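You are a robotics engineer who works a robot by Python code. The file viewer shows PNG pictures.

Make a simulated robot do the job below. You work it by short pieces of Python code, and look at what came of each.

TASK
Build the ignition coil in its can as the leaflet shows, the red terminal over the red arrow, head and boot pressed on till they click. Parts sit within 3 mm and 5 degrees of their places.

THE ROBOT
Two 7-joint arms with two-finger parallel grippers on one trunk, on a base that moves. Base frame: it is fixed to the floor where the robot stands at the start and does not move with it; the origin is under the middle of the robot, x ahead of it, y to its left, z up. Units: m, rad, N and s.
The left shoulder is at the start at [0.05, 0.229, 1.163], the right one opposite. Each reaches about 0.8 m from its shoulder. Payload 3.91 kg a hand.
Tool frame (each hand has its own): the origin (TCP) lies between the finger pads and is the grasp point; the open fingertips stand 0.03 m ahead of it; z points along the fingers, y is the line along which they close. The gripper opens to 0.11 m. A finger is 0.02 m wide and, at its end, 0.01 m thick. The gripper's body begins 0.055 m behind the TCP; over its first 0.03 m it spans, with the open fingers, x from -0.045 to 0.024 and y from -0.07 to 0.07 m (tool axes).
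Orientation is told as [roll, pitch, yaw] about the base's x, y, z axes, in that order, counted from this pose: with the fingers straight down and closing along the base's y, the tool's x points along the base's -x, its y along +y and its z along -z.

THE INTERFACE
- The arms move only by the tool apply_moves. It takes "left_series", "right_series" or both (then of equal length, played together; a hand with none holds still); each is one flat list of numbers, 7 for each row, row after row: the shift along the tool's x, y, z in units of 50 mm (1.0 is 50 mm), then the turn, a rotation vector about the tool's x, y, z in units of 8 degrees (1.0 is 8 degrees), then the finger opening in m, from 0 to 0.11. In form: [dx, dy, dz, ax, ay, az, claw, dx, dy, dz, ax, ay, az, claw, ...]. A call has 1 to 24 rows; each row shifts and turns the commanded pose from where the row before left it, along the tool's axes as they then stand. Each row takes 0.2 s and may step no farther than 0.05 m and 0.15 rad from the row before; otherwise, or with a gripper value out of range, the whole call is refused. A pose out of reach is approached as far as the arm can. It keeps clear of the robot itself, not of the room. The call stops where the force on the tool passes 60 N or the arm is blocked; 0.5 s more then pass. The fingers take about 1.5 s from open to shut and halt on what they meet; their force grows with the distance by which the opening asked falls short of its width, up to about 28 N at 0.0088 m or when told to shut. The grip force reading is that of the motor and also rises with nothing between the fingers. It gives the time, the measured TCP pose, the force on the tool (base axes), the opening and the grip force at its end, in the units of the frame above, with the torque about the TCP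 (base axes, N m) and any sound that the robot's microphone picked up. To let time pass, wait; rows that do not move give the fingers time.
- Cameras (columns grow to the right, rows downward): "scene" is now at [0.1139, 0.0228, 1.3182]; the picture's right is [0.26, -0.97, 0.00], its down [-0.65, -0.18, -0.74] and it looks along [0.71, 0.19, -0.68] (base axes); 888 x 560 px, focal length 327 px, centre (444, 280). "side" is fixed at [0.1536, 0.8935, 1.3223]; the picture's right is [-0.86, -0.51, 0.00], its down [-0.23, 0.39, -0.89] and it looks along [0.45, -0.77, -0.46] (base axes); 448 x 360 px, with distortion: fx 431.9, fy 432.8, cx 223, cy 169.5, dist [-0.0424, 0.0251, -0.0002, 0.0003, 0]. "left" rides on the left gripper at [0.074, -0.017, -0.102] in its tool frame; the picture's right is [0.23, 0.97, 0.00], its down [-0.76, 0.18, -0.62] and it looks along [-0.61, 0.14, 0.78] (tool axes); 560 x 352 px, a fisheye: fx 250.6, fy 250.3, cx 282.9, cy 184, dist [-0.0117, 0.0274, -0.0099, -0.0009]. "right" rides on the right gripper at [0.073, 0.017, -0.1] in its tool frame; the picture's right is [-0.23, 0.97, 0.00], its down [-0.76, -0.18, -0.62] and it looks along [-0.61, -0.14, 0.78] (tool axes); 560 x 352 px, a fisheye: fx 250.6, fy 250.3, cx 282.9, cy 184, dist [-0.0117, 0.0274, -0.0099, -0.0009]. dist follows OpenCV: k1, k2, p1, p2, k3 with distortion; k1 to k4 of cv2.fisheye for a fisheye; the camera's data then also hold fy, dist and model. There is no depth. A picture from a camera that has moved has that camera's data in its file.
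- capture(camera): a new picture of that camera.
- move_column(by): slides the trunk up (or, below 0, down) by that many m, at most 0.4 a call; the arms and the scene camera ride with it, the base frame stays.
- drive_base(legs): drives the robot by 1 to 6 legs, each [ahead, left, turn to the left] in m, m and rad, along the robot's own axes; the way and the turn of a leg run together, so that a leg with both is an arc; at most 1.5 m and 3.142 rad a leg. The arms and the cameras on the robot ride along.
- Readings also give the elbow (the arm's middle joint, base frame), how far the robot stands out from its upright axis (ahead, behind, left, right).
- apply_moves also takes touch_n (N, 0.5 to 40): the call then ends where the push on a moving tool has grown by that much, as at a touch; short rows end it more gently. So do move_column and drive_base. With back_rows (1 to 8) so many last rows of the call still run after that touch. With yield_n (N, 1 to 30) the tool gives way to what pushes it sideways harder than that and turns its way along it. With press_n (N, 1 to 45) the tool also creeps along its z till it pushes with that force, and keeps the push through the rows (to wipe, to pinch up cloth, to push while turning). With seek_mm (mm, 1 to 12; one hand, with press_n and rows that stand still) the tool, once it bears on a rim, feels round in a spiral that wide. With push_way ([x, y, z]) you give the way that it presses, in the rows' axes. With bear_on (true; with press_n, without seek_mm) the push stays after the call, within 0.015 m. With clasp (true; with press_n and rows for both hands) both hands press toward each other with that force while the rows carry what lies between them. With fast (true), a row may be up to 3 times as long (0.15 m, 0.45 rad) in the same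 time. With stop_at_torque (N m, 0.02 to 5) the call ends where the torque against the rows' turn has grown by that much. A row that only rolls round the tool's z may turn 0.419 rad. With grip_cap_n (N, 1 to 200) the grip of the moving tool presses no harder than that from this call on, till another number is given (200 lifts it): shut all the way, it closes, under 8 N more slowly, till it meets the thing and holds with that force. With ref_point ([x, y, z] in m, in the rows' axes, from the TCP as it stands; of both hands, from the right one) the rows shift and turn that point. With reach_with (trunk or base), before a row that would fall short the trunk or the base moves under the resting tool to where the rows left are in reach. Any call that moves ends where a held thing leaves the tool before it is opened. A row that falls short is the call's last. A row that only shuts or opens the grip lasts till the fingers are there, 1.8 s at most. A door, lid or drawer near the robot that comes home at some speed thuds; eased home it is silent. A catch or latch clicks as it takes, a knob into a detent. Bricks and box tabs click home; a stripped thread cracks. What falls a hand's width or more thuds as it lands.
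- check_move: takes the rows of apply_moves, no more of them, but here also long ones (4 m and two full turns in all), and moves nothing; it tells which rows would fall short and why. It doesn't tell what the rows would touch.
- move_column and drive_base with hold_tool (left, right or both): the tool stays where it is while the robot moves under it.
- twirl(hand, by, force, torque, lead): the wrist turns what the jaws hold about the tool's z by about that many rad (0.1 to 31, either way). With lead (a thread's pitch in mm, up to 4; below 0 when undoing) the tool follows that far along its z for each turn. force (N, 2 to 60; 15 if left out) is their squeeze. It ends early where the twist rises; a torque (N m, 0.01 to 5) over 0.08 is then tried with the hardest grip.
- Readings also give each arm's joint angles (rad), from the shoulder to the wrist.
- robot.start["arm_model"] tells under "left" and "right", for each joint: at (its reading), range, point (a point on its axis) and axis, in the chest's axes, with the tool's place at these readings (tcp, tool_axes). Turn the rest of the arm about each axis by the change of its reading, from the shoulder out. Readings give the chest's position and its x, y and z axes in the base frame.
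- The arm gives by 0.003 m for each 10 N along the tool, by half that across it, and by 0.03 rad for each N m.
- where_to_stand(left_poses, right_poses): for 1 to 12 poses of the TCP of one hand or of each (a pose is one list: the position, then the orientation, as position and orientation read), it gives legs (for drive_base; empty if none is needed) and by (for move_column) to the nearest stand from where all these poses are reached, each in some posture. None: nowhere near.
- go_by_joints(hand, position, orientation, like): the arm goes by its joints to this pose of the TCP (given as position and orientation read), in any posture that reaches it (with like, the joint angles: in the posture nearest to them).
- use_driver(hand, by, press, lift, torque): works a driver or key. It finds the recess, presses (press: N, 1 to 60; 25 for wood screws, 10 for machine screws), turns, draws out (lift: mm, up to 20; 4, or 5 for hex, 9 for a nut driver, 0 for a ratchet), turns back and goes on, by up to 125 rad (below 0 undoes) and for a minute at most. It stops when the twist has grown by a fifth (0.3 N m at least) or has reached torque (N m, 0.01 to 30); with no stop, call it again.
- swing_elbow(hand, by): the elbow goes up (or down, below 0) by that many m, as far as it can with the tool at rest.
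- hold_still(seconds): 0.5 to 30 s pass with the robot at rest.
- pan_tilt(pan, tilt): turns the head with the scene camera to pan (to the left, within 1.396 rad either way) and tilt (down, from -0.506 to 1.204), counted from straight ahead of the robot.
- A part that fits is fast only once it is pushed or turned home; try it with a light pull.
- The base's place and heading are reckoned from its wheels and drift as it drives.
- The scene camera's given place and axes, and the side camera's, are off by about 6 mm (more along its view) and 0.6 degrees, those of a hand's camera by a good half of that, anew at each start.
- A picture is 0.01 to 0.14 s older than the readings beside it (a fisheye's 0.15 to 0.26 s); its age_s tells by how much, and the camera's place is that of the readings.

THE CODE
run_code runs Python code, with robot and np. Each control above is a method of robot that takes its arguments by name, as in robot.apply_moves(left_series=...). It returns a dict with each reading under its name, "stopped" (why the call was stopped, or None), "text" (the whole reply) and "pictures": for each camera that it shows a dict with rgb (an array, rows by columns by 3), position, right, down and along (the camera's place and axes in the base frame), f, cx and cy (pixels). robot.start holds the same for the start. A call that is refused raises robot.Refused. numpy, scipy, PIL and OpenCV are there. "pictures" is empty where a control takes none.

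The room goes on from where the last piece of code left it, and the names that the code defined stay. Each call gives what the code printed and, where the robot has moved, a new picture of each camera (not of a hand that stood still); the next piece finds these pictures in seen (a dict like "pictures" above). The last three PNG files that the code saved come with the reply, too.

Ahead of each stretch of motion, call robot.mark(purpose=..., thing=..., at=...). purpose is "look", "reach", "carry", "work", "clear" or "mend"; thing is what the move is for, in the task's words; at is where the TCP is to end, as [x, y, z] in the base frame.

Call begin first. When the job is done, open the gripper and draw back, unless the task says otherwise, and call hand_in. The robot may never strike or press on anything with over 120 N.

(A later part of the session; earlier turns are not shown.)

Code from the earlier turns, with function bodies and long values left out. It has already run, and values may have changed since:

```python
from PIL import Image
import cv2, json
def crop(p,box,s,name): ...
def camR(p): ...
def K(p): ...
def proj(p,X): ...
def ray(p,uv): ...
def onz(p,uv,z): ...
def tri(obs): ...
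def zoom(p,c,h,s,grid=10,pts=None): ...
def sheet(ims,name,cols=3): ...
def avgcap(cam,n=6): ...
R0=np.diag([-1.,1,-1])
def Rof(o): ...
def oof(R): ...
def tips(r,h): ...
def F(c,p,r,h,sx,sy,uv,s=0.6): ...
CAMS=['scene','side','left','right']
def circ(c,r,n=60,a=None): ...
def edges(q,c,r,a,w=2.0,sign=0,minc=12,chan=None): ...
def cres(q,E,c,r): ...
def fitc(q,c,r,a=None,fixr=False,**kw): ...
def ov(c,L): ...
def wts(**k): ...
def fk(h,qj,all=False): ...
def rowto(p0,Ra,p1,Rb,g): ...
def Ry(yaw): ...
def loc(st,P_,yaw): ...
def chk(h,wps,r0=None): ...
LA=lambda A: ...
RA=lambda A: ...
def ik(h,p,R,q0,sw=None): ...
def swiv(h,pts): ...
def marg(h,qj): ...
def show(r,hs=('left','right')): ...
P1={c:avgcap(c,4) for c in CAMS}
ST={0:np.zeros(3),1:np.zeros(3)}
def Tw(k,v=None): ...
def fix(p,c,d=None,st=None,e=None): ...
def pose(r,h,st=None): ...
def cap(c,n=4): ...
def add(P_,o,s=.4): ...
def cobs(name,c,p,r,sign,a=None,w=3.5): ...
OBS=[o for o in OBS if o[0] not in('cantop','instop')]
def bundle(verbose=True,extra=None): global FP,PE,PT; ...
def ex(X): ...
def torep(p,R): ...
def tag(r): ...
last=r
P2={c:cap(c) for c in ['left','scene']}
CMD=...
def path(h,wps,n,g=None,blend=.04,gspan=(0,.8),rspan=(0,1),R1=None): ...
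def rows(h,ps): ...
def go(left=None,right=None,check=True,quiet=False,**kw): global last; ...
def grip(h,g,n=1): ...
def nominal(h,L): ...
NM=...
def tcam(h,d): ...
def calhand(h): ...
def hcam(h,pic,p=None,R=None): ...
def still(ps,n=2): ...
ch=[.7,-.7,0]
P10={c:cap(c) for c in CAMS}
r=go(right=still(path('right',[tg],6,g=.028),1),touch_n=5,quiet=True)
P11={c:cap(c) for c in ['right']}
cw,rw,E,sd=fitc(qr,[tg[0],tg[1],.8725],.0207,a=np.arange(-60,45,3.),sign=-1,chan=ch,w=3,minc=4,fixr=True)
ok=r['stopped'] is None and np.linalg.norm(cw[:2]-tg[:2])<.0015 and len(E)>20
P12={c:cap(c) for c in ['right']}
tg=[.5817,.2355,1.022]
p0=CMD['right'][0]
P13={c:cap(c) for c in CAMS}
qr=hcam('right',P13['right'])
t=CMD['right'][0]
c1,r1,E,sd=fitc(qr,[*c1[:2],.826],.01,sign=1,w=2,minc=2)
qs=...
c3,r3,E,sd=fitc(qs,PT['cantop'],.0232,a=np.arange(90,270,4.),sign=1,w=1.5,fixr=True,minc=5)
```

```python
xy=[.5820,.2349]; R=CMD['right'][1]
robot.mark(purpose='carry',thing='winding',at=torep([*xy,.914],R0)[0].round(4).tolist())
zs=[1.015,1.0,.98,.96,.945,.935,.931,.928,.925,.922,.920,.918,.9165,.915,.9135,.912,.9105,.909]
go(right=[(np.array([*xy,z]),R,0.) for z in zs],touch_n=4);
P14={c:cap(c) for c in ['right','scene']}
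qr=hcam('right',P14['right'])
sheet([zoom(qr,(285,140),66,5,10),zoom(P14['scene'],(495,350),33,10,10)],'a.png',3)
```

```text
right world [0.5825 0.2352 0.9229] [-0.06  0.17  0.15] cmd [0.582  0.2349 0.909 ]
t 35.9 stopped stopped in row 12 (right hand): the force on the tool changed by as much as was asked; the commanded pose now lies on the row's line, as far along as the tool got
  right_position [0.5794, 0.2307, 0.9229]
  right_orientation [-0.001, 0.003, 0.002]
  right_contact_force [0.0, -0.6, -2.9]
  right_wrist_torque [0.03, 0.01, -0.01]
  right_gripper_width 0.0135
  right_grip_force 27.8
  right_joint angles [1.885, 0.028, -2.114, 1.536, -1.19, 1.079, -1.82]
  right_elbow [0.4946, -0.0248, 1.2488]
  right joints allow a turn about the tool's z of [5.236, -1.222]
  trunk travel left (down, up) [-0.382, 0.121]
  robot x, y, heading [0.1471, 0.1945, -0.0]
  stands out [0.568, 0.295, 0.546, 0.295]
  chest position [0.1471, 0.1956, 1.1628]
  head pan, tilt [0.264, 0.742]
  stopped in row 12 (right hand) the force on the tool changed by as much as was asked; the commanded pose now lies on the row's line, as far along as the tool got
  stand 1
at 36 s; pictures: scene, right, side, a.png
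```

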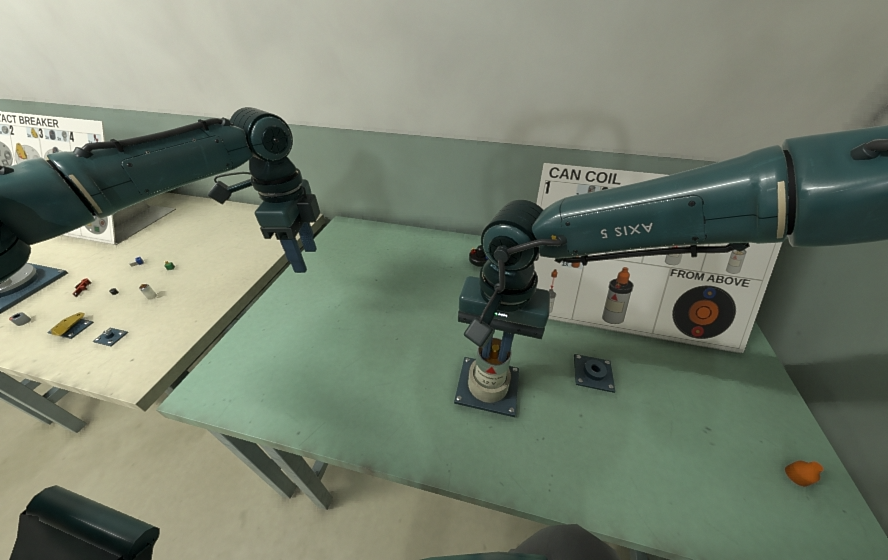

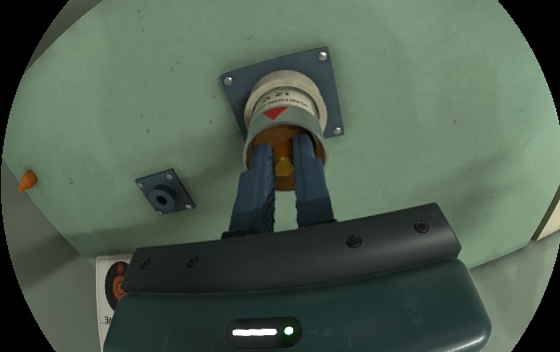

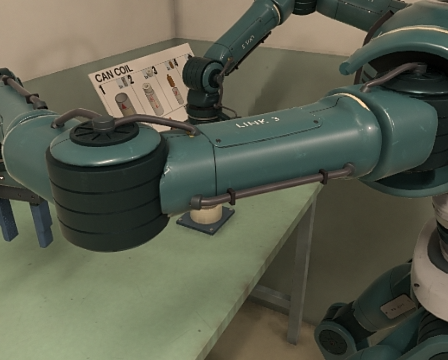

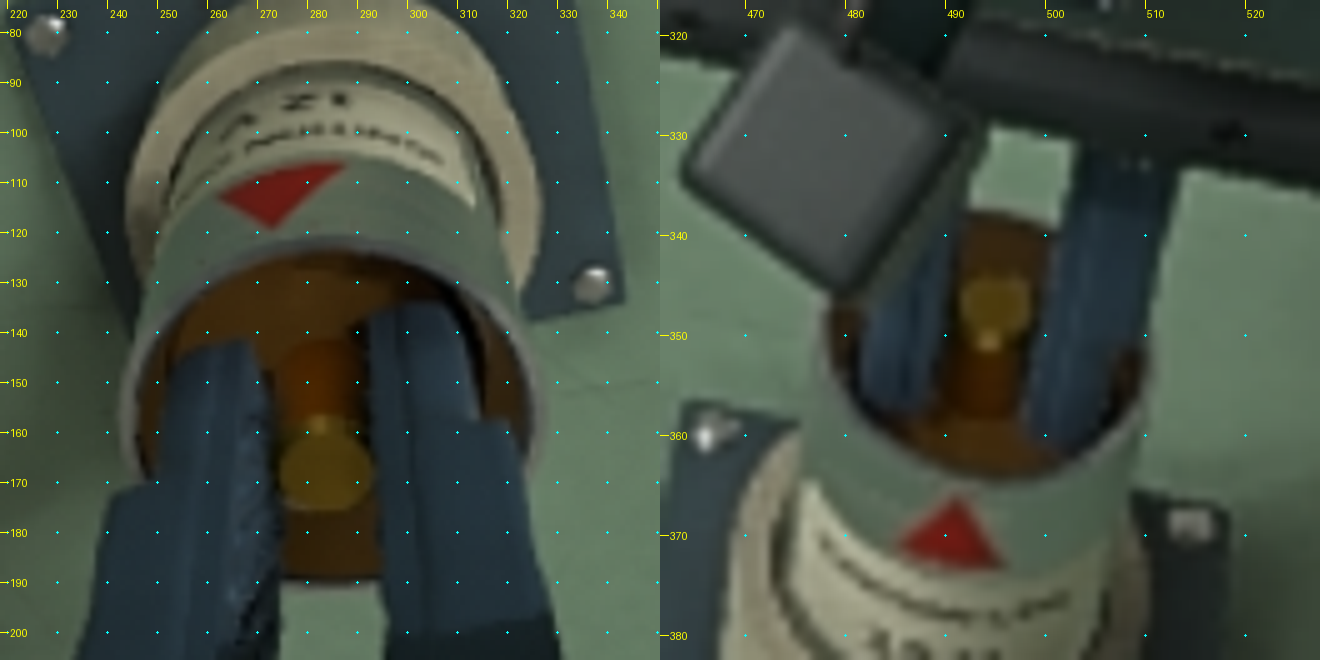

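```python
CMD['right'][0]=np.array([*xy,.9225]); CMD['right'][1]=R
qr=hcam('right',P14['right'])
c1,r1,E,sd=fitc(qr,PT['cantop'],.0235,a=np.r_[np.arange(75,265,4.),np.arange(-20,0,3.)],sign=1,w=4,chan=[0,.5,.85],minc=5); print('can hand',c1.round(4),r1,len(E),sd)
print('pin',onz(qr,(283.4,167.3),.9225-.0145),onz(hcam('right',P11['right'],np.array([.6582,.0584,.9060]),R),(283.4,166),.9060-.0145))
for z in(.899,.8995,.9):
    a=onz(qr,(272.6,119.6),z)-c1; print('arrow tip',np.degrees(np.arctan2(a[1],a[0]))%360,np.hypot(*a[:2]))
```

```text
can hand [0.5824 0.2358 0.9015] 0.024057301224707645 55 0.3446676468028932
pin [0.58291099 0.23462347 0.908     ] [0.65821762 0.05833018 0.8915    ]
arrow tip 182.42974970962504 0.026354560166535996
arrow tip 182.25407133354128 0.026561431748723472
arrow tip 182.08110991983142 0.026768549183862365
at 36 s; pictures: none, as the robot has not moved
```

```python
xy=[.5818,.2359]
robot.mark(purpose='carry',thing='winding',at=torep([*xy,.914],R0)[0].round(4).tolist())
zs=[.9225,.9213,.920,.9185,.917,.9155,.914,.913,.912,.911,.910,.909]
go(right=[(np.array([*xy,z]),R,0.) for z in zs],touch_n=6);
```

```text
right world [0.5832 0.2352 0.922 ] [-0.17  0.11  0.26] cmd [0.5818 0.2359 0.909 ]
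t 37.4 stopped stopped in row 5 (right hand): the force on the tool changed by as much as was asked; the commanded pose now lies on the row's line, as far along as the tool got
  right_position [0.5801, 0.2307, 0.922]
  right_orientation [-0.003, 0.002, 0.004]
  right_contact_force [0.2, -0.9, -2.8]
  right_wrist_torque [-0.03, 0.02, 0.02]
  right_gripper_width 0.0135
  right_grip_force 28.6
  right_joint angles [1.883, 0.023, -2.112, 1.531, -1.19, 1.086, -1.82]
  right_elbow [0.4979, -0.0194, 1.2485]
  right joints allow a turn about the tool's z of [5.236, -1.222]
  trunk travel left (down, up) [-0.383, 0.12]
  robot x, y, heading [0.1471, 0.1945, -0.0]
  stands out [0.568, 0.295, 0.546, 0.295]
  chest position [0.1478, 0.1966, 1.1631]
  head pan, tilt [0.264, 0.74]
  stopped in row 5 (right hand) the force on the tool changed by as much as was asked; the commanded pose now lies on the row's line, as far along as the tool got
  stand 1
at 37 s; pictures: scene, side
```

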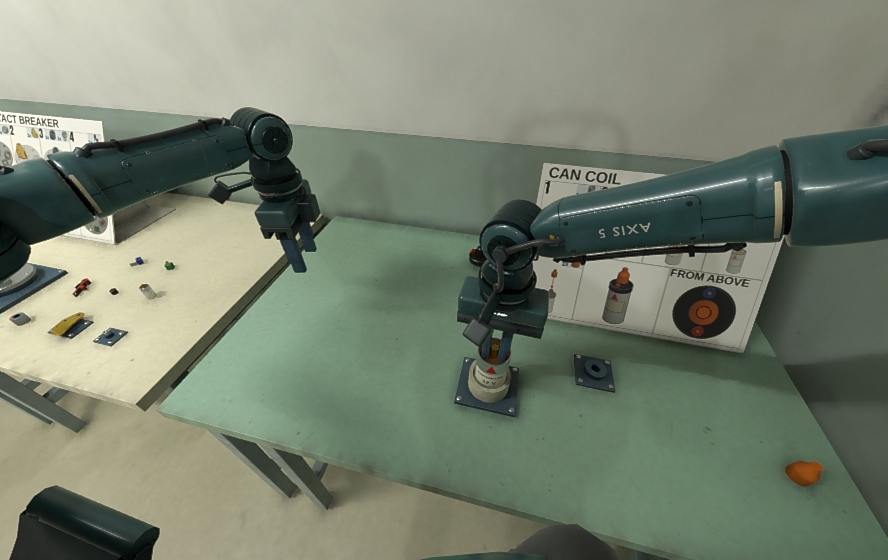

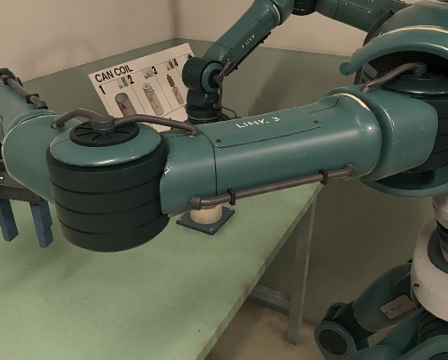

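```python
CMD['right'][0]=np.array([*xy,.922]); CMD['right'][1]=R
P15={c:cap(c,8) for c in ['right','scene']}
qr=hcam('right',P15['right']); qs=fix(P15['scene'],'scene')
def gain(p,g):
    q=dict(p); q['rgb']=np.clip(p['rgb'].astype(float)*g,0,255).astype(np.uint8); return q
q13=hcam('right',P13['right'],np.array([.5817,.2355,1.022]),R)
u=np.vstack([proj(q13,circ([.5832,.2349,.828],r_,30)) for r_ in(.01,)])
sheet([zoom(gain(qr,2.5),(165,192),33,8,10),zoom(gain(qs,2.5),(595,373),22,12,5),zoom(gain(q13,4),(283,88),22,12,5,u),zoom(gain(qs,1.3),(737,255),22,12,5),zoom(gain(qs,1.3),(678,240),26,10,5),zoom(gain(qr,1.5),(285,150),53,5,10)],'a.png',3)
```

```text
at 37 s; pictures: a.png
```

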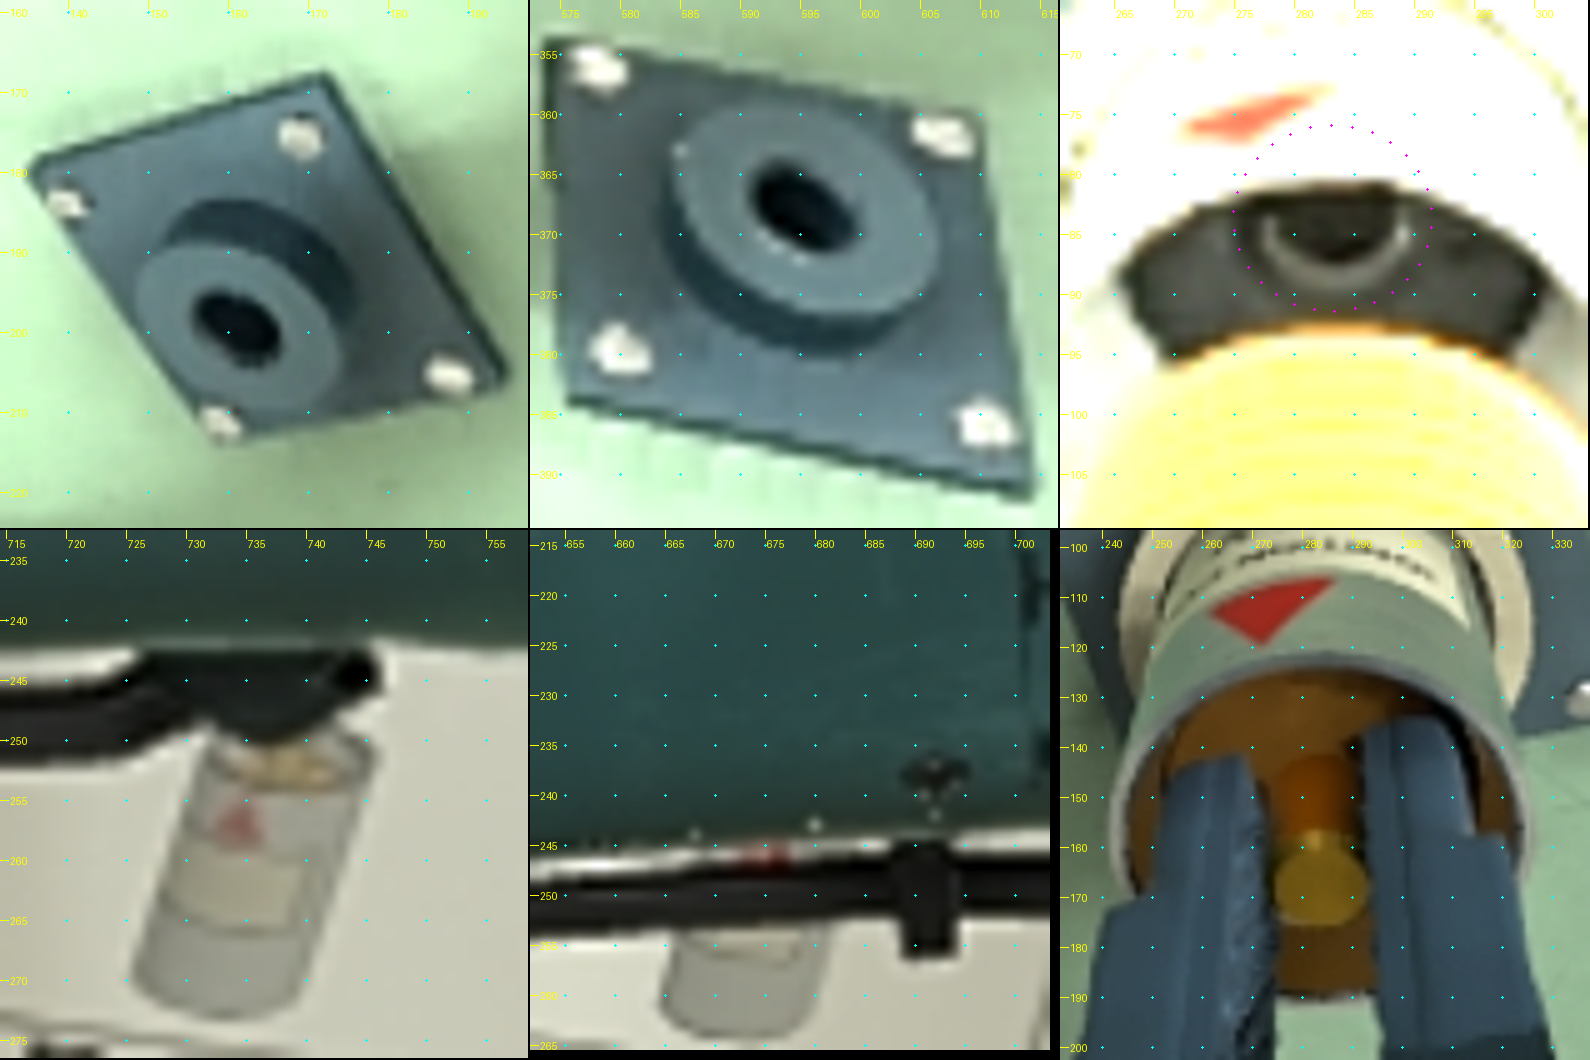

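```python
for qq,sc,hole in [(qr,[(168.8,175.6),(139.8,183.8),(187.6,205.2),(159,211.2)],(161,199.4)),(qs,[(578,356.3),(606.8,361.8),(580,379.7),(610.5,386)],(595.3,367.9))]:
    m=np.mean([onz(qq,s_,.8053) for s_ in sc],0); zz=np.arange(.805,.825,.0002); d=[np.linalg.norm(onz(qq,hole,z)[:2]-m[:2]) for z in zz]; print('boss top',zz[np.argmin(d)],min(d),m)
g13=gain(q13,4)
for z in (.824,.828,.832):
    c_,r_,E,sd=fitc(g13,[.5832,.2349,z],.0232,a=np.r_[np.arange(-72,-58,2.),np.arange(36,50,2.)],sign=1,w=2,minc=4,fixr=True); print(c_.round(4),len(E),sd)
    print(z,onz(q13,(283.3,89.8),z-.003),onz(q13,(277.2,84),z-.003),onz(q13,(289.8,84),z-.003))
# rectify the leaflet
o=PT['leafTL']; ex_=np.array([np.sin(np.radians(2.2)),-np.cos(np.radians(2.2)),0]); ey_=(PT['leafBL']-o); Lh=np.linalg.norm(ey_); ey_/=Lh
def rect(qq,x0,x1,y0,y1,s=5000):
    X,Y=np.meshgrid(np.arange(x0,x1,1/s),np.arange(y0,y1,1/s)); uv=proj(qq,o+X.reshape(-1,1)*ex_+Y.reshape(-1,1)*ey_).astype(np.float32)
    return Image.fromarray(cv2.remap(qq['rgb'],uv[:,0].reshape(X.shape),uv[:,1].reshape(X.shape),cv2.INTER_CUBIC))
q10=hcam('left',P10['left'],np.array([.641,.283,.99]),Ry(24.9))
sheet([rect(gain(fix(P13['scene'],'scene'),1.5),.31,.42,.04,.17),rect(gain(q10,1.8),.11,.22,.16,.30),rect(gain(q10,1.8),.0,.11,.16,.30)],'a.png',3)
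```

```text
boss top 0.814399999999999 0.0001249636361735264 [0.6567541  0.06105884 0.8053    ]
boss top 0.8139999999999991 0.00015286000173752204 [0.6592941  0.05928035 0.8053    ]
[0.5847 0.2349 0.824 ] 14 0.18928317538272715
0.824 [0.59295418 0.23269425 0.821     ] [0.58370648 0.22709639 0.821     ] [0.58721878 0.24227529 0.821     ]
[0.5832 0.2352 0.828 ] 14 0.12146693890679107
0.828 [0.59176199 0.23297212 0.825     ] [0.58263517 0.22744744 0.825     ] [0.58610156 0.24242793 0.825     ]
[0.5816 0.2356 0.832 ] 14 0.14108746188589638
0.832 [0.5905698 0.23325   0.829    ] [0.58156386 0.22779848 0.829     ] [0.58498435 0.24258057 0.829     ]
at 37 s; pictures: a.png
```

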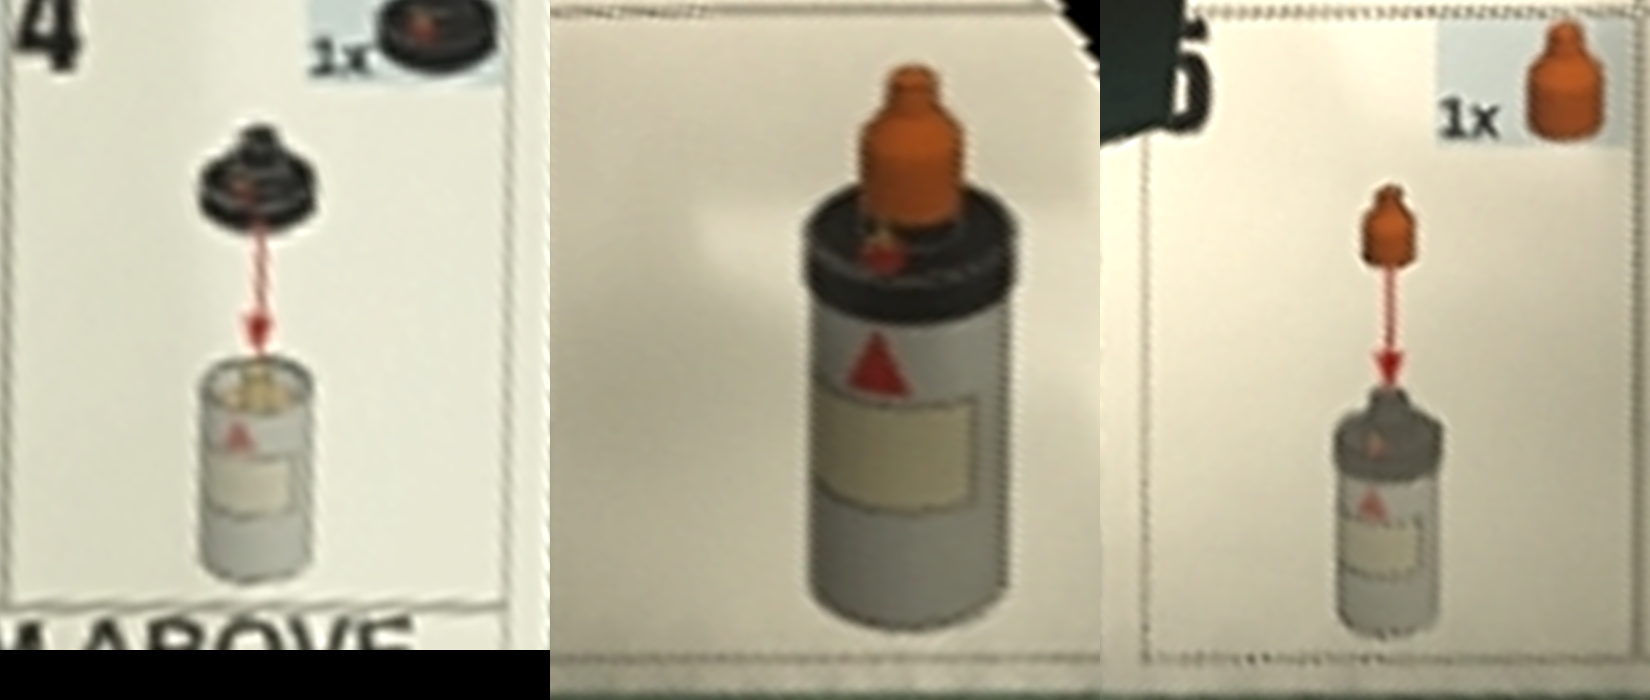

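```python
robot.mark(purpose='clear',thing='winding',at=torep([.62,.13,.99],R0)[0].round(4).tolist())
r=go(right=grip('right',.0185),quiet=True); print(r['right_gripper_width'],r['right_contact_force'])
p0=CMD['right'][0]
go(right=path('right',[[p0[0],p0[1],.99],[.62,.13,.99]],10,blend=.035,g=.05,gspan=(.35,1)));
P16={c:cap(c) for c in ['right','scene']}
qs=fix(P16['scene'],'scene'); qr=hcam('right',P16['right'])
L=[(PT['cantop'],.026),([*PT['cantop'][:2],.9075],.0068)]
sheet([zoom(qq,proj(qq,PT['cantop'])[0],h,300//h,10,np.vstack([proj(qq,circ(a,b,30)) for a,b in L])) for qq,h in[(qs,30),(qr,50)]],'a.png')
# test the second stand
def loc2(st,P_,yaw):
    p_,R_=loc(st,P_,yaw); return p_+[.1502,.2,0],R_
for B in [(.23,.31,-30,0),(.24,.30,-27,0),(.22,.29,-30,0)]:
    LB=[loc2(B,[.915,.316,.90],-104),loc2(B,[.915,.316,.845],-104),loc2(B,[.9,.316,.97],-104),loc2(B,[.5814,.2365,.99],2),loc2(B,[.5814,.2365,.94],2),loc2(B,[.5814,.2365,1.0],2),loc2(B,[.75,.4,1.0],-20)]
    RB=[loc2(B,[.563,-.21,.9],-40),loc2(B,[.563,-.21,.835],-40),loc2(B,[.563,-.21,.99],-40),loc2(B,[.5814,.2365,1.0],-20),loc2(B,[.5814,.2365,.95],-20)]
    print(B,chk('left',LB,last),'|',chk('right',RB,last))
```

```text
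right world [0.5835 0.2351 0.9217] [-0.17 -0.29  0.15] cmd [0.5818 0.2359 0.922 ]
0.0185 [-0.8, 0.3, 0.4]
right world [0.62   0.13   0.9907] [ 0.06 -0.17  0.26] cmd [0.62 0.13 0.99]
t 40.6 stopped None
  right_position [0.6168, 0.1255, 0.9907]
  right_orientation [0.001, -0.003, 0.004]
  right_contact_force [0.2, 0.0, -0.4]
  right_wrist_torque [0.01, -0.01, -0.02]
  right_gripper_width 0.0489
  right_grip_force 0.0
  right_joint angles [1.998, 0.342, -2.084, 1.628, -1.166, 1.215, -2.039]
  right_elbow [0.4718, -0.1212, 1.278]
  right joints allow a turn about the tool's z of [5.236, -1.047]
  trunk travel left (down, up) [-0.383, 0.12]
  robot x, y, heading [0.1471, 0.1945, -0.0]
  stands out [0.568, 0.295, 0.546, 0.386]
  chest position [0.1467, 0.196, 1.1628]
  head pan, tilt [0.264, 0.742]
  stand 1
(0.23, 0.31, -30, 0) every row is in reach | every row is in reach
(0.24, 0.3, -27, 0) every row is in reach | every row is in reach
(0.22, 0.29, -30, 0) every row is in reach | every row is in reach
at 41 s; pictures: scene, right, side, a.png
```

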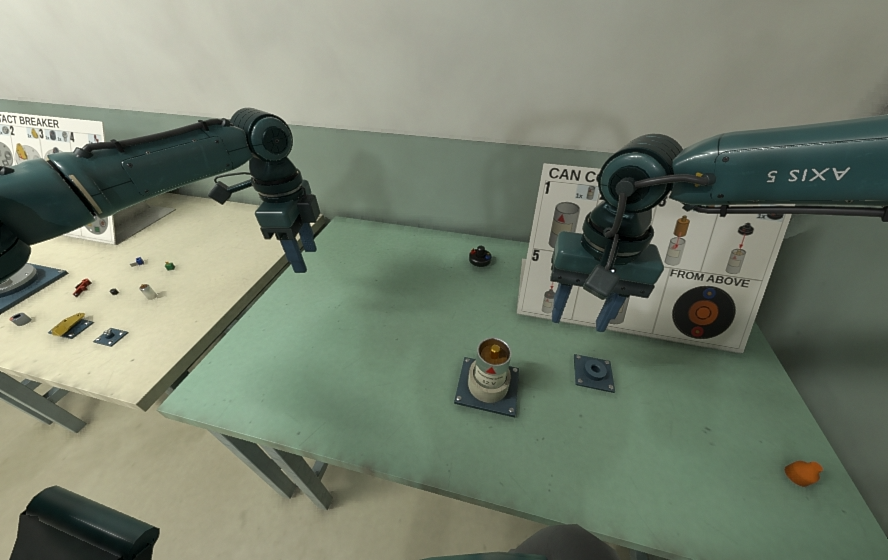

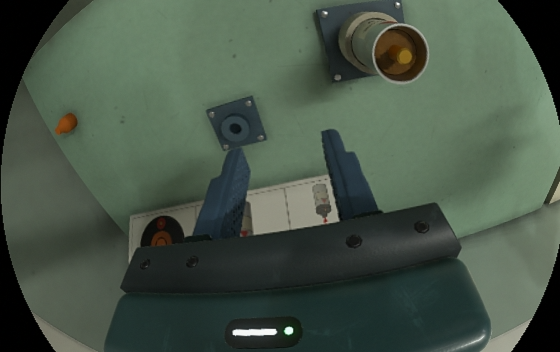

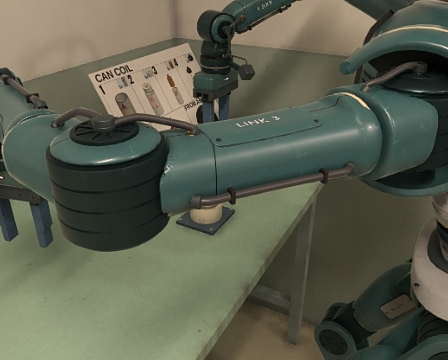

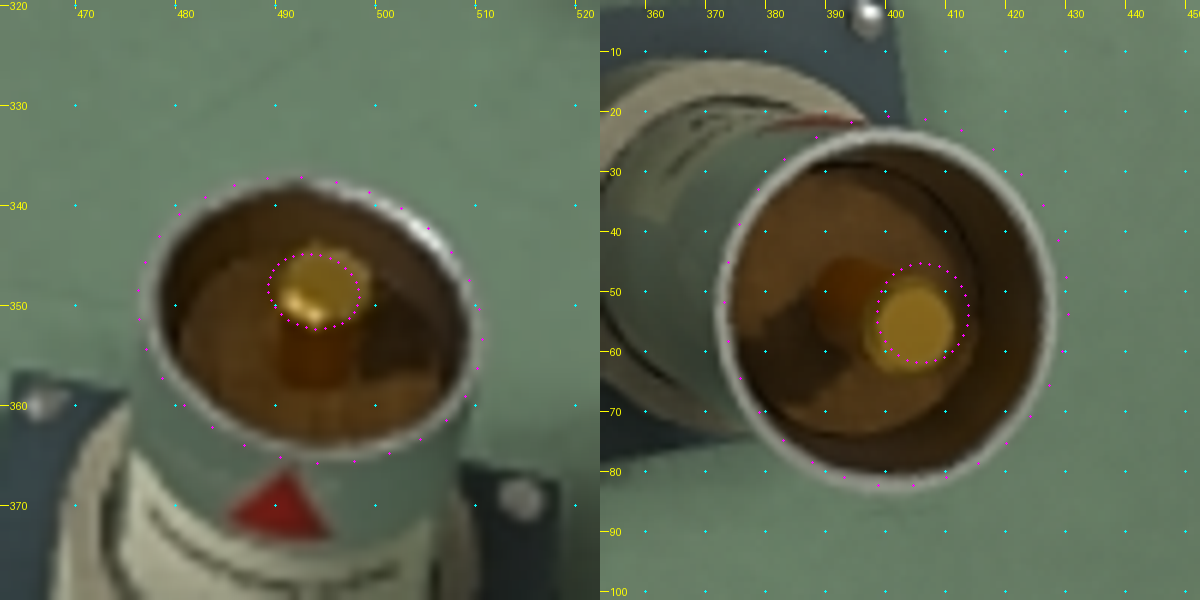

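```python
robot.mark(purpose='reach',thing='head',at=[.867,.396,.97])
rb0=last
r=robot.drive_base(legs=[[.05,.128,-.524]]); CUR=2; ST[2]=ST[1].copy(); last=tag(r); show(r)
rB=tag(robot.hold_still(seconds=.5)); last=rB
P17={c:cap(c) for c in CAMS}
```

```text
t 42.6 stopped None
  left_position [0.8645, 0.4003, 0.9709]
  left_orientation [-0.004, 0.002, -1.806]
  left_contact_force [-0.7, 0.0, -0.3]
  left_wrist_torque [-0.03, -0.01, -0.01]
  left_gripper_width 0.0497
  left_grip_force 0.0
  left_joint angles [1.566, 1.051, -1.571, 1.424, 1.571, -1.569, -0.918]
  left_elbow [0.6575, 0.6225, 1.1628]
  right_position [0.6008, 0.0113, 0.9908]
  right_orientation [0.0, -0.001, -0.508]
  right_contact_force [0.4, -0.1, 0.1]
  right_wrist_torque [-0.02, 0.01, 0.0]
  right_gripper_width 0.0489
  right_grip_force 0.1
  right_joint angles [1.998, 0.342, -2.084, 1.628, -1.164, 1.215, -2.037]
  right_elbow [0.3542, -0.1335, 1.279]
  trunk travel left (down, up) [-0.383, 0.12]
  robot x, y, heading [0.2274, 0.3048, -0.511]
  stands out [0.568, 0.295, 0.546, 0.386]
  chest position [0.2255, 0.3018, 1.1623]
  head pan, tilt [0.264, 0.74]
  stand 2
at 43 s; pictures: scene, right, left, side
```

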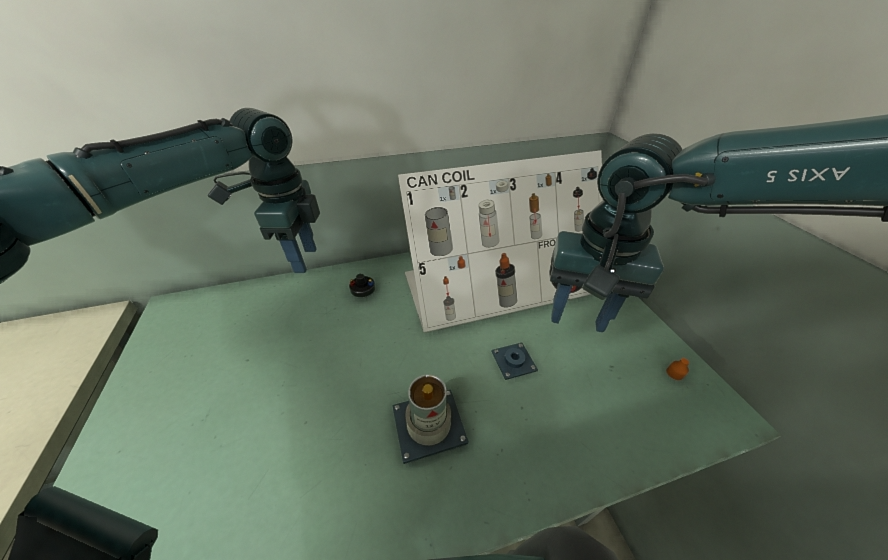

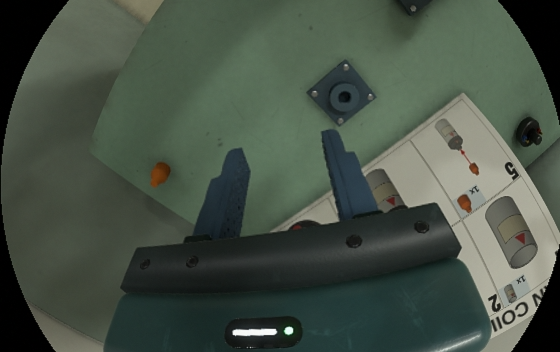

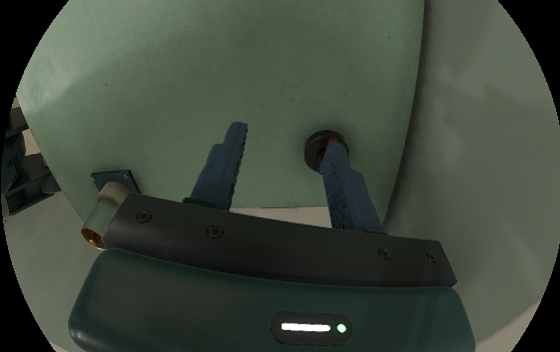

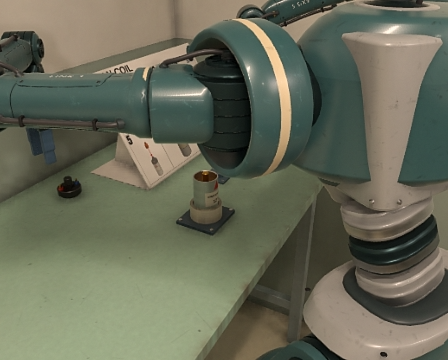

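```python
Q={c:fix(P17[c],c) for c in CAMS}; allp=np.array(list(PT.values()))
def Z(c,ctr,h,g=1.5,sz=520): return zoom(gain(Q[c],g),ctr,h,sz//(2*h),10 if h>25 else 5,proj(Q[c],allp))
sheet([Z('scene',(430,420),52),Z('scene',(515,360),26),Z('scene',(362,285),20,2.5),Z('right',(342,92),43),Z('right',(528,130),26,3),Z('left',(326,150),26,2.5)],'a.png',3)
sheet([Z('scene',(400,176),20,1),Z('scene',(424,330),20,1),Z('scene',(679,368),20),Z('scene',(775,437),20),Z('left',(108,210),43,2),Z('right',(160,173),20)],'b.png',3)
```

```text
at 43 s; pictures: a.png, b.png
```

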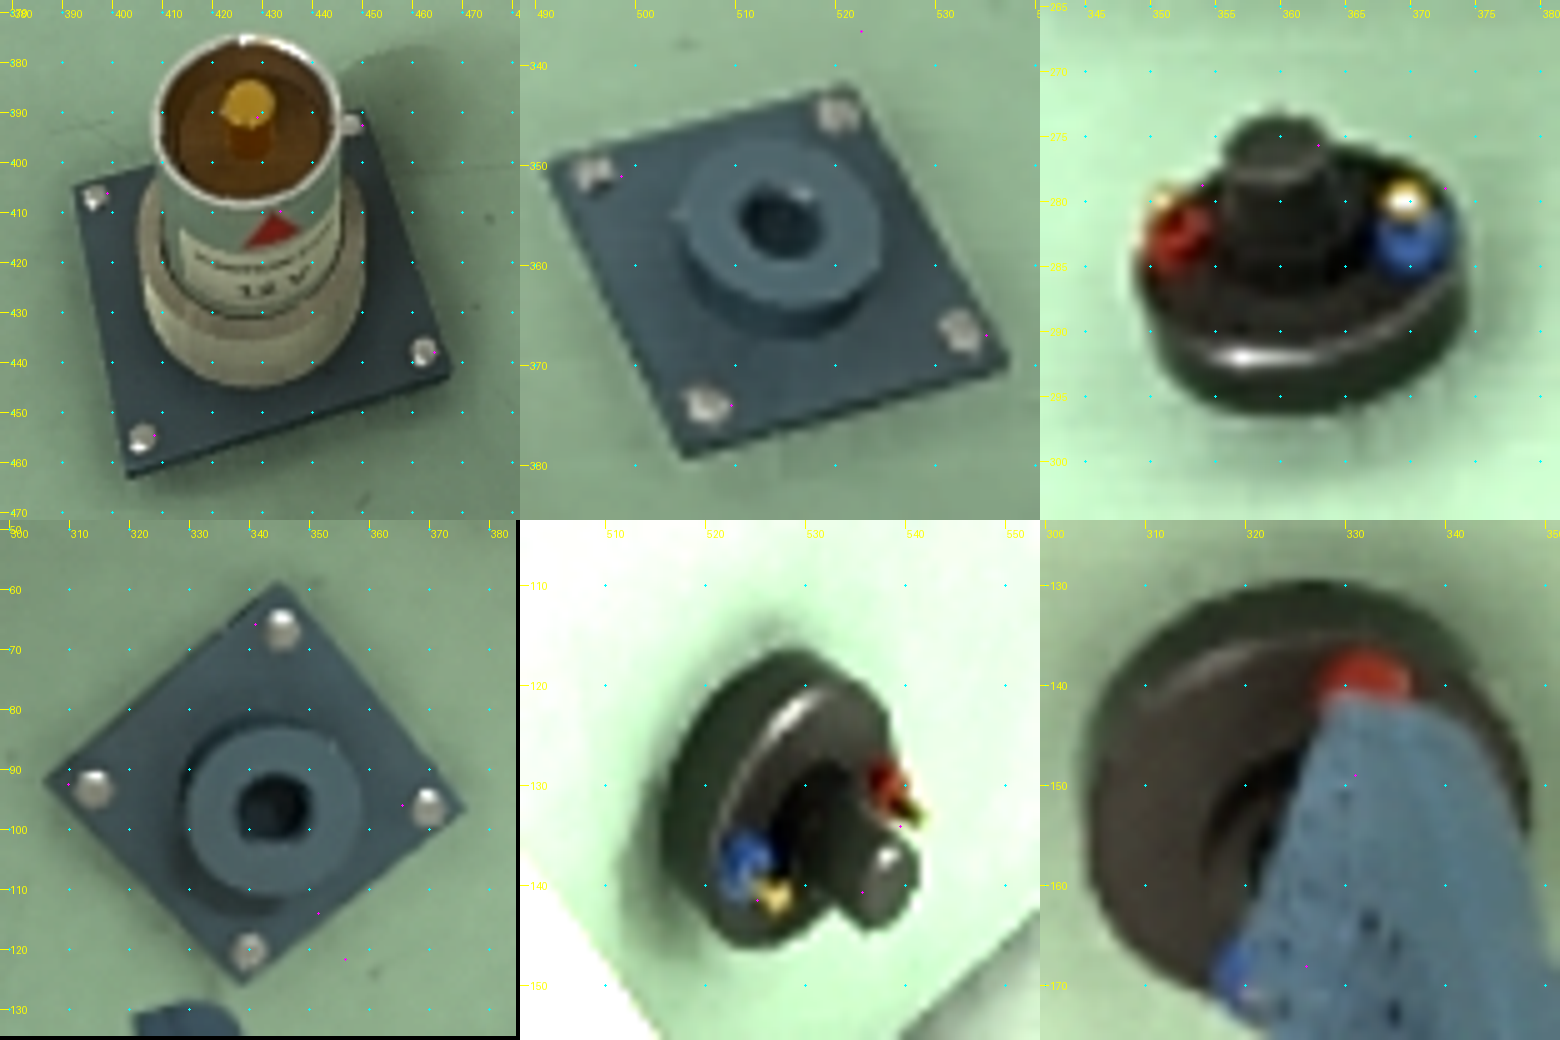

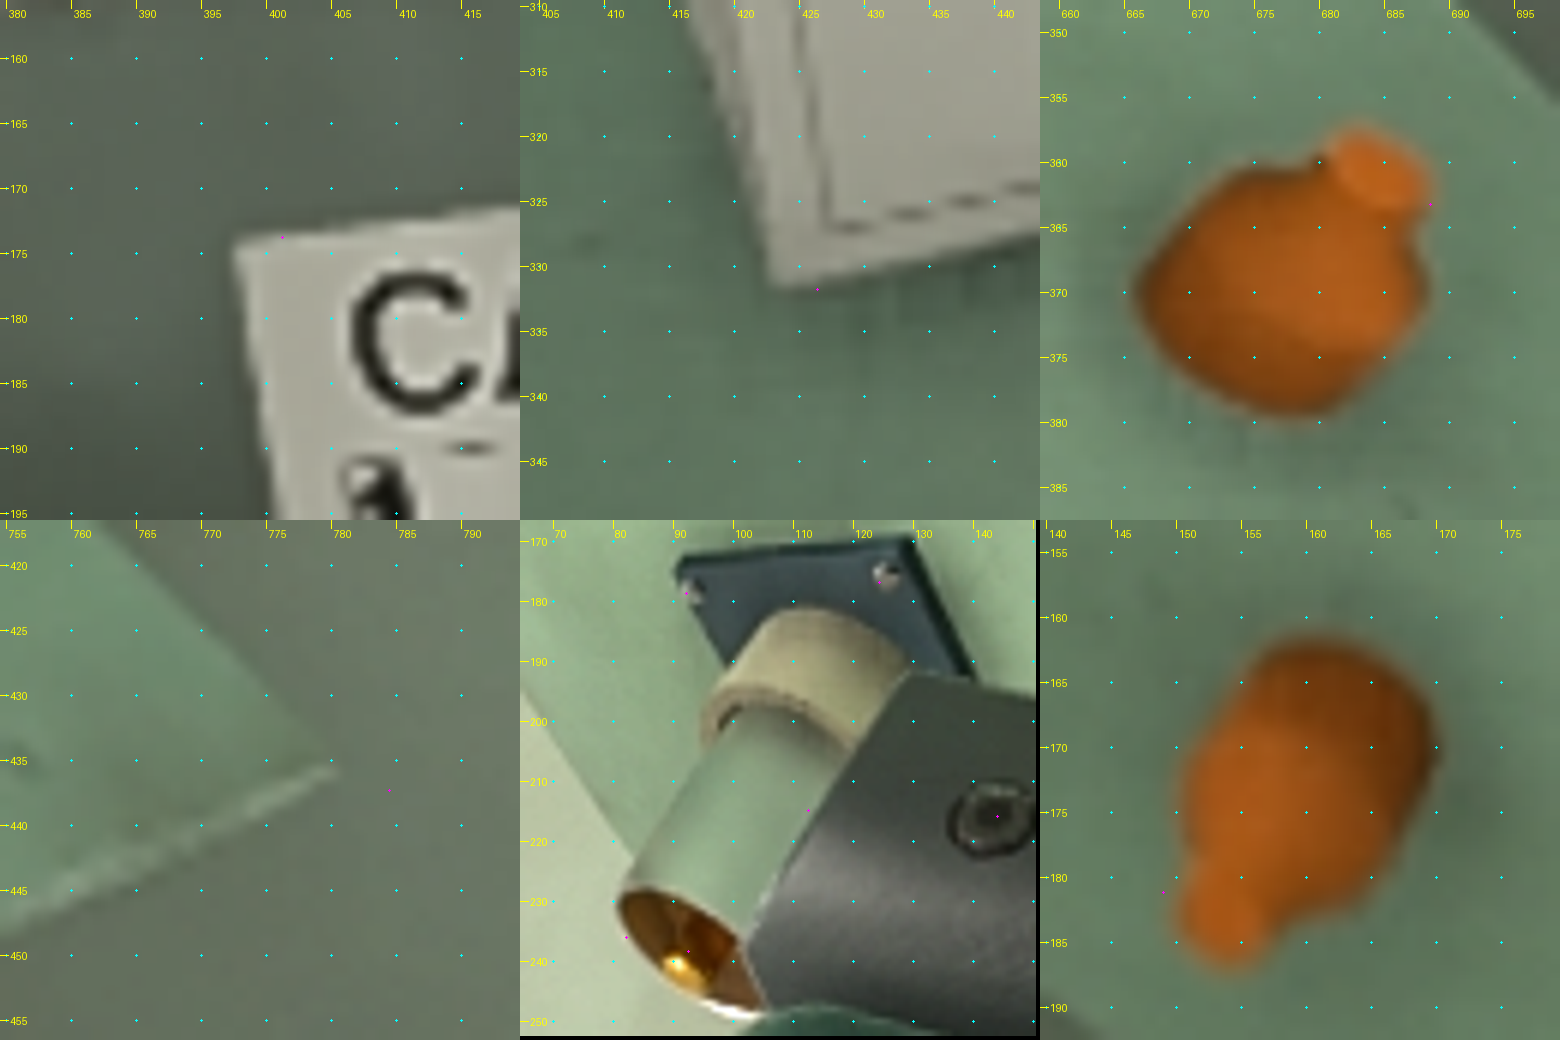

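```python
OBS=[o for o in OBS if not(o[0]=='instop' and o[2] is P2['left'])]
add(P17,{'scrFL':{'scene':(406,455),'left':(93.2,178.4)},'scrFR':{'scene':(462.2,437.8)},'scrBL':{'scene':(396.6,406.8),'left':(125.5,175.7)},'scrBR':{'scene':(447.4,392.5)},
'wFL':{'scene':(507.1,373.9),'right':(345.4,66.7)},'wFR':{'scene':(532.3,366.6),'right':(314.2,93.2)},'wBL':{'scene':(495.8,350.7),'right':(369.6,96.3)},
'leafTL':{'scene':(397.4,174)},'leafBL':{'scene':(422.8,331.8)},'arrow':{'scene':(432.4,409.6)},
'redtip':{'scene':(350.9,279.6),'right':(541,133.2)},'bluetip':{'scene':(369.6,279.8),'right':(527,141)},'tower':{'scene':(359.6,276),'right':(538.3,140)}})
add(P17,{'tabR':{'scene':(780.7,435.6)},'boottop':{'scene':(684.7,360.6),'right':(153.5,183.3)}},.8)
bundle(extra=ex)
d=PT['redtip']-PT['bluetip']; print('head dir',np.degrees(np.arctan2(d[1],d[0])),np.linalg.norm(d),(PT['redtip']+PT['bluetip'])/2)
def fromcam(h,pic):
    Rw,tw=Tw(CUR); Rc=camR(pic); R=Rc.T@NM[h][1]; U_,_,V_=np.linalg.svd(R); R=U_@V_; return Rw@(pic['position']-R@NM[h][0])+tw,Rw@R
for h in('left','right'):
    a=pose(rB,h); b=fromcam(h,P17[h]); print(h,a[0].round(4),np.degrees(oof(a[1])).round(2),b[0].round(4),np.degrees(oof(b[1])).round(2))
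    CMD[h][0]=(a[0]+b[0])/2; CMD[h][1]=Ry(np.degrees(oof(a[1])[2]+oof(b[1])[2])/2)
print(CMD)
```

```text
big wFL side [-1.4  0.1]
 big arrow scene [-0.9  0.1]
cost 42.57228804418136 203 finger [0.0096 0.0305 0.0005] ST {0: array([0., 0., 0.]), 1: array([0.003 , 0.0049, 0.0018]), 2: array([ 0.0012,  0.0023, -0.0064])}
scene [ -4.6  -7.6  13.6   2.2  -3.3 -10.5] [1.1 1.1 1.  2.1 1.9 1.3]
side [ 0.7  0.5 -0.2 -4.9  2.1 -4.9] [1.5 1.9 2.1 2.2 1.9 1.9]
left [-0.   1.3 -4.8 -3.1 -3.8 -3.5] [0.7 0.9 1.2 2.2 1.9 1.6]
right [ 0.8 -2.4 -9.3 -1.7 -1.7 -2. ] [0.6 0.9 1.1 2.4 1.7 1.3]
arrow [0.5554 0.2352 0.8994] [0.8 0.6 1.4]
bluetip [0.9107 0.2965 0.8306] [1.8 1.  1.9]
boottop [ 0.5654 -0.2122  0.8346] [1.5 1.9 2.3]
cantop [0.5819 0.2365 0.9013] [0.7 0.5 1.3]
instop [0.4846 0.4679 0.8185] [0.7 0.7 1.4]
leafBL [0.76   0.208  0.8046] [1.5 0.9 1.9]
leafTL [0.9139 0.2137 1.063 ] [1.9 0.8 1.6]
leafTR [ 0.9263 -0.2048  1.064 ] [7.1 7.9 2.8]
redtip [0.9205 0.3365 0.8308] [1.8 1.1 1.9]
scrBL [0.6177 0.2809 0.8089] [0.9 0.6 1.4]
scrBR [0.6215 0.1951 0.8089] [1.  0.6 1.4]
scrFL [0.5419 0.2777 0.8089] [0.8 0.6 1.3]
scrFR [0.5451 0.1922 0.8089] [0.8 0.5 1.4]
tabL [0.392  0.7456 0.8   ] [1.2 2.8 2.2]
tabR [ 0.4327 -0.2883  0.8   ] [1.3 1.8 2.2]
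tower [0.9151 0.3163 0.8412] [1.8 1.1 1.8]
wBL [0.683  0.0852 0.8051] [1.1 0.7 1.5]
wFL [0.6328 0.0834 0.8051] [1.  0.6 1.5]
wFR [0.6353 0.0335 0.8051] [1.  0.6 1.5]
wtip [0.6585 0.0598 0.8896] [1.2 0.8 1.6]
wtop [0.6576 0.06   0.8729] [2.1 1.6 2.4]
head dir 76.2446730785654 0.04117691549578251 [0.9155792  0.31646034 0.83067874]
left [0.8671 0.4007 0.9706] [  -0.23    0.11 -103.84] [0.8659 0.3995 0.9704] [-1.8000e-01 -1.0000e-02 -1.0378e+02]
right [0.6009 0.0136 0.9907] [  0.    -0.06 -29.47] [0.6017 0.0132 0.991 ] [ 1.000e-02 -1.300e-01 -2.957e+01]
{'left': [array([0.86648955, 0.40010141, 0.97048225]), array([[ 0.23870502,  0.97109213,  0.        ],
       [ 0.97109213, -0.23870502,  0.        ],
       [ 0.        ,  0.        , -1.        ]]), np.float64(0.05)], 'right': [array([0.60129864, 0.01338162, 0.99083143]), array([[-0.87020194,  0.49269522,  0.        ],
       [ 0.49269522,  0.87020194,  0.        ],
       [ 0.        ,  0.        , -1.        ]]), np.float64(0.04999999999999999)]}
at 43 s; pictures: none, as the robot has not moved
```

```python
tg=[.9153,.3163,.888]
robot.mark(purpose='reach',thing='head',at=torep(tg,R0)[0].round(4).tolist())
go(left=still(path('left',[[tg[0]-.005,tg[1]+.008,.93],tg],11,R1=Ry(-103.8),g=.078,blend=.04)),right=still(path('right',[[.568,-.19,.95],[.5654,-.212,.89]],11,R1=Ry(-40),g=.05,blend=.05)));
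P18={c:cap(c) for c in CAMS}; r18=last
Q={c:fix(P18[c],c) for c in CAMS}; Q['left']=hcam('left',P18['left']); Q['right']=hcam('right',P18['right']); allp=np.array(list(PT.values()))
sheet([Z('left',(285,120),52,2.5,832),Z('side',(66,180),26,2,832)],'a.png',3)
```

```text
left world [0.9148 0.3163 0.8872] [  -0.4    -0.11 -103.84] cmd [0.9153 0.3163 0.888 ]
right world [ 0.5658 -0.2113  0.8901] [  0.     0.   -40.13] cmd [ 0.5654 -0.212   0.89  ]
t 45.8 stopped None
  left_position [0.9131, 0.3161, 0.8872]
  left_orientation [-0.007, -0.002, -1.806]
  left_contact_force [0.7, 0.1, -0.1]
  left_mean force [0.47, 0.08, -0.13]
  left_wrist_torque [-0.01, 0.01, 0.01]
  left_gripper_width 0.0777
  left_grip_force 0.2
  left_joint angles [1.414, 0.675, -1.567, 0.934, 1.534, -1.428, -1.03]
  left_elbow [0.6853, 0.5109, 1.1219]
  right_position [0.5675, -0.2137, 0.8901]
  right_orientation [0.0, 0.0, -0.694]
  right_contact_force [0.3, -0.1, -0.8]
  right_mean force [-0.32, -0.22, -0.5]
  right_wrist_torque [0.01, -0.01, 0.03]
  right_gripper_width 0.0489
  right_grip_force 0.1
  right_joint angles [1.74, 0.67, -2.15, 1.299, -1.295, 1.161, -2.429]
  right_elbow [0.291, -0.2016, 1.1963]
  left joints allow a turn about the tool's z of [1.92, -4.014]
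  right joints allow a turn about the tool's z of [5.411, -0.524]
  trunk travel left (down, up) [-0.383, 0.12]
  robot x, y, heading [0.2276, 0.305, -0.511]
  stands out [0.653, 0.295, 0.464, 0.481]
  chest position [0.2259, 0.302, 1.162]
  head pan, tilt [0.264, 0.742]
  stand 2
at 46 s; pictures: scene, right, left, side, a.png
```

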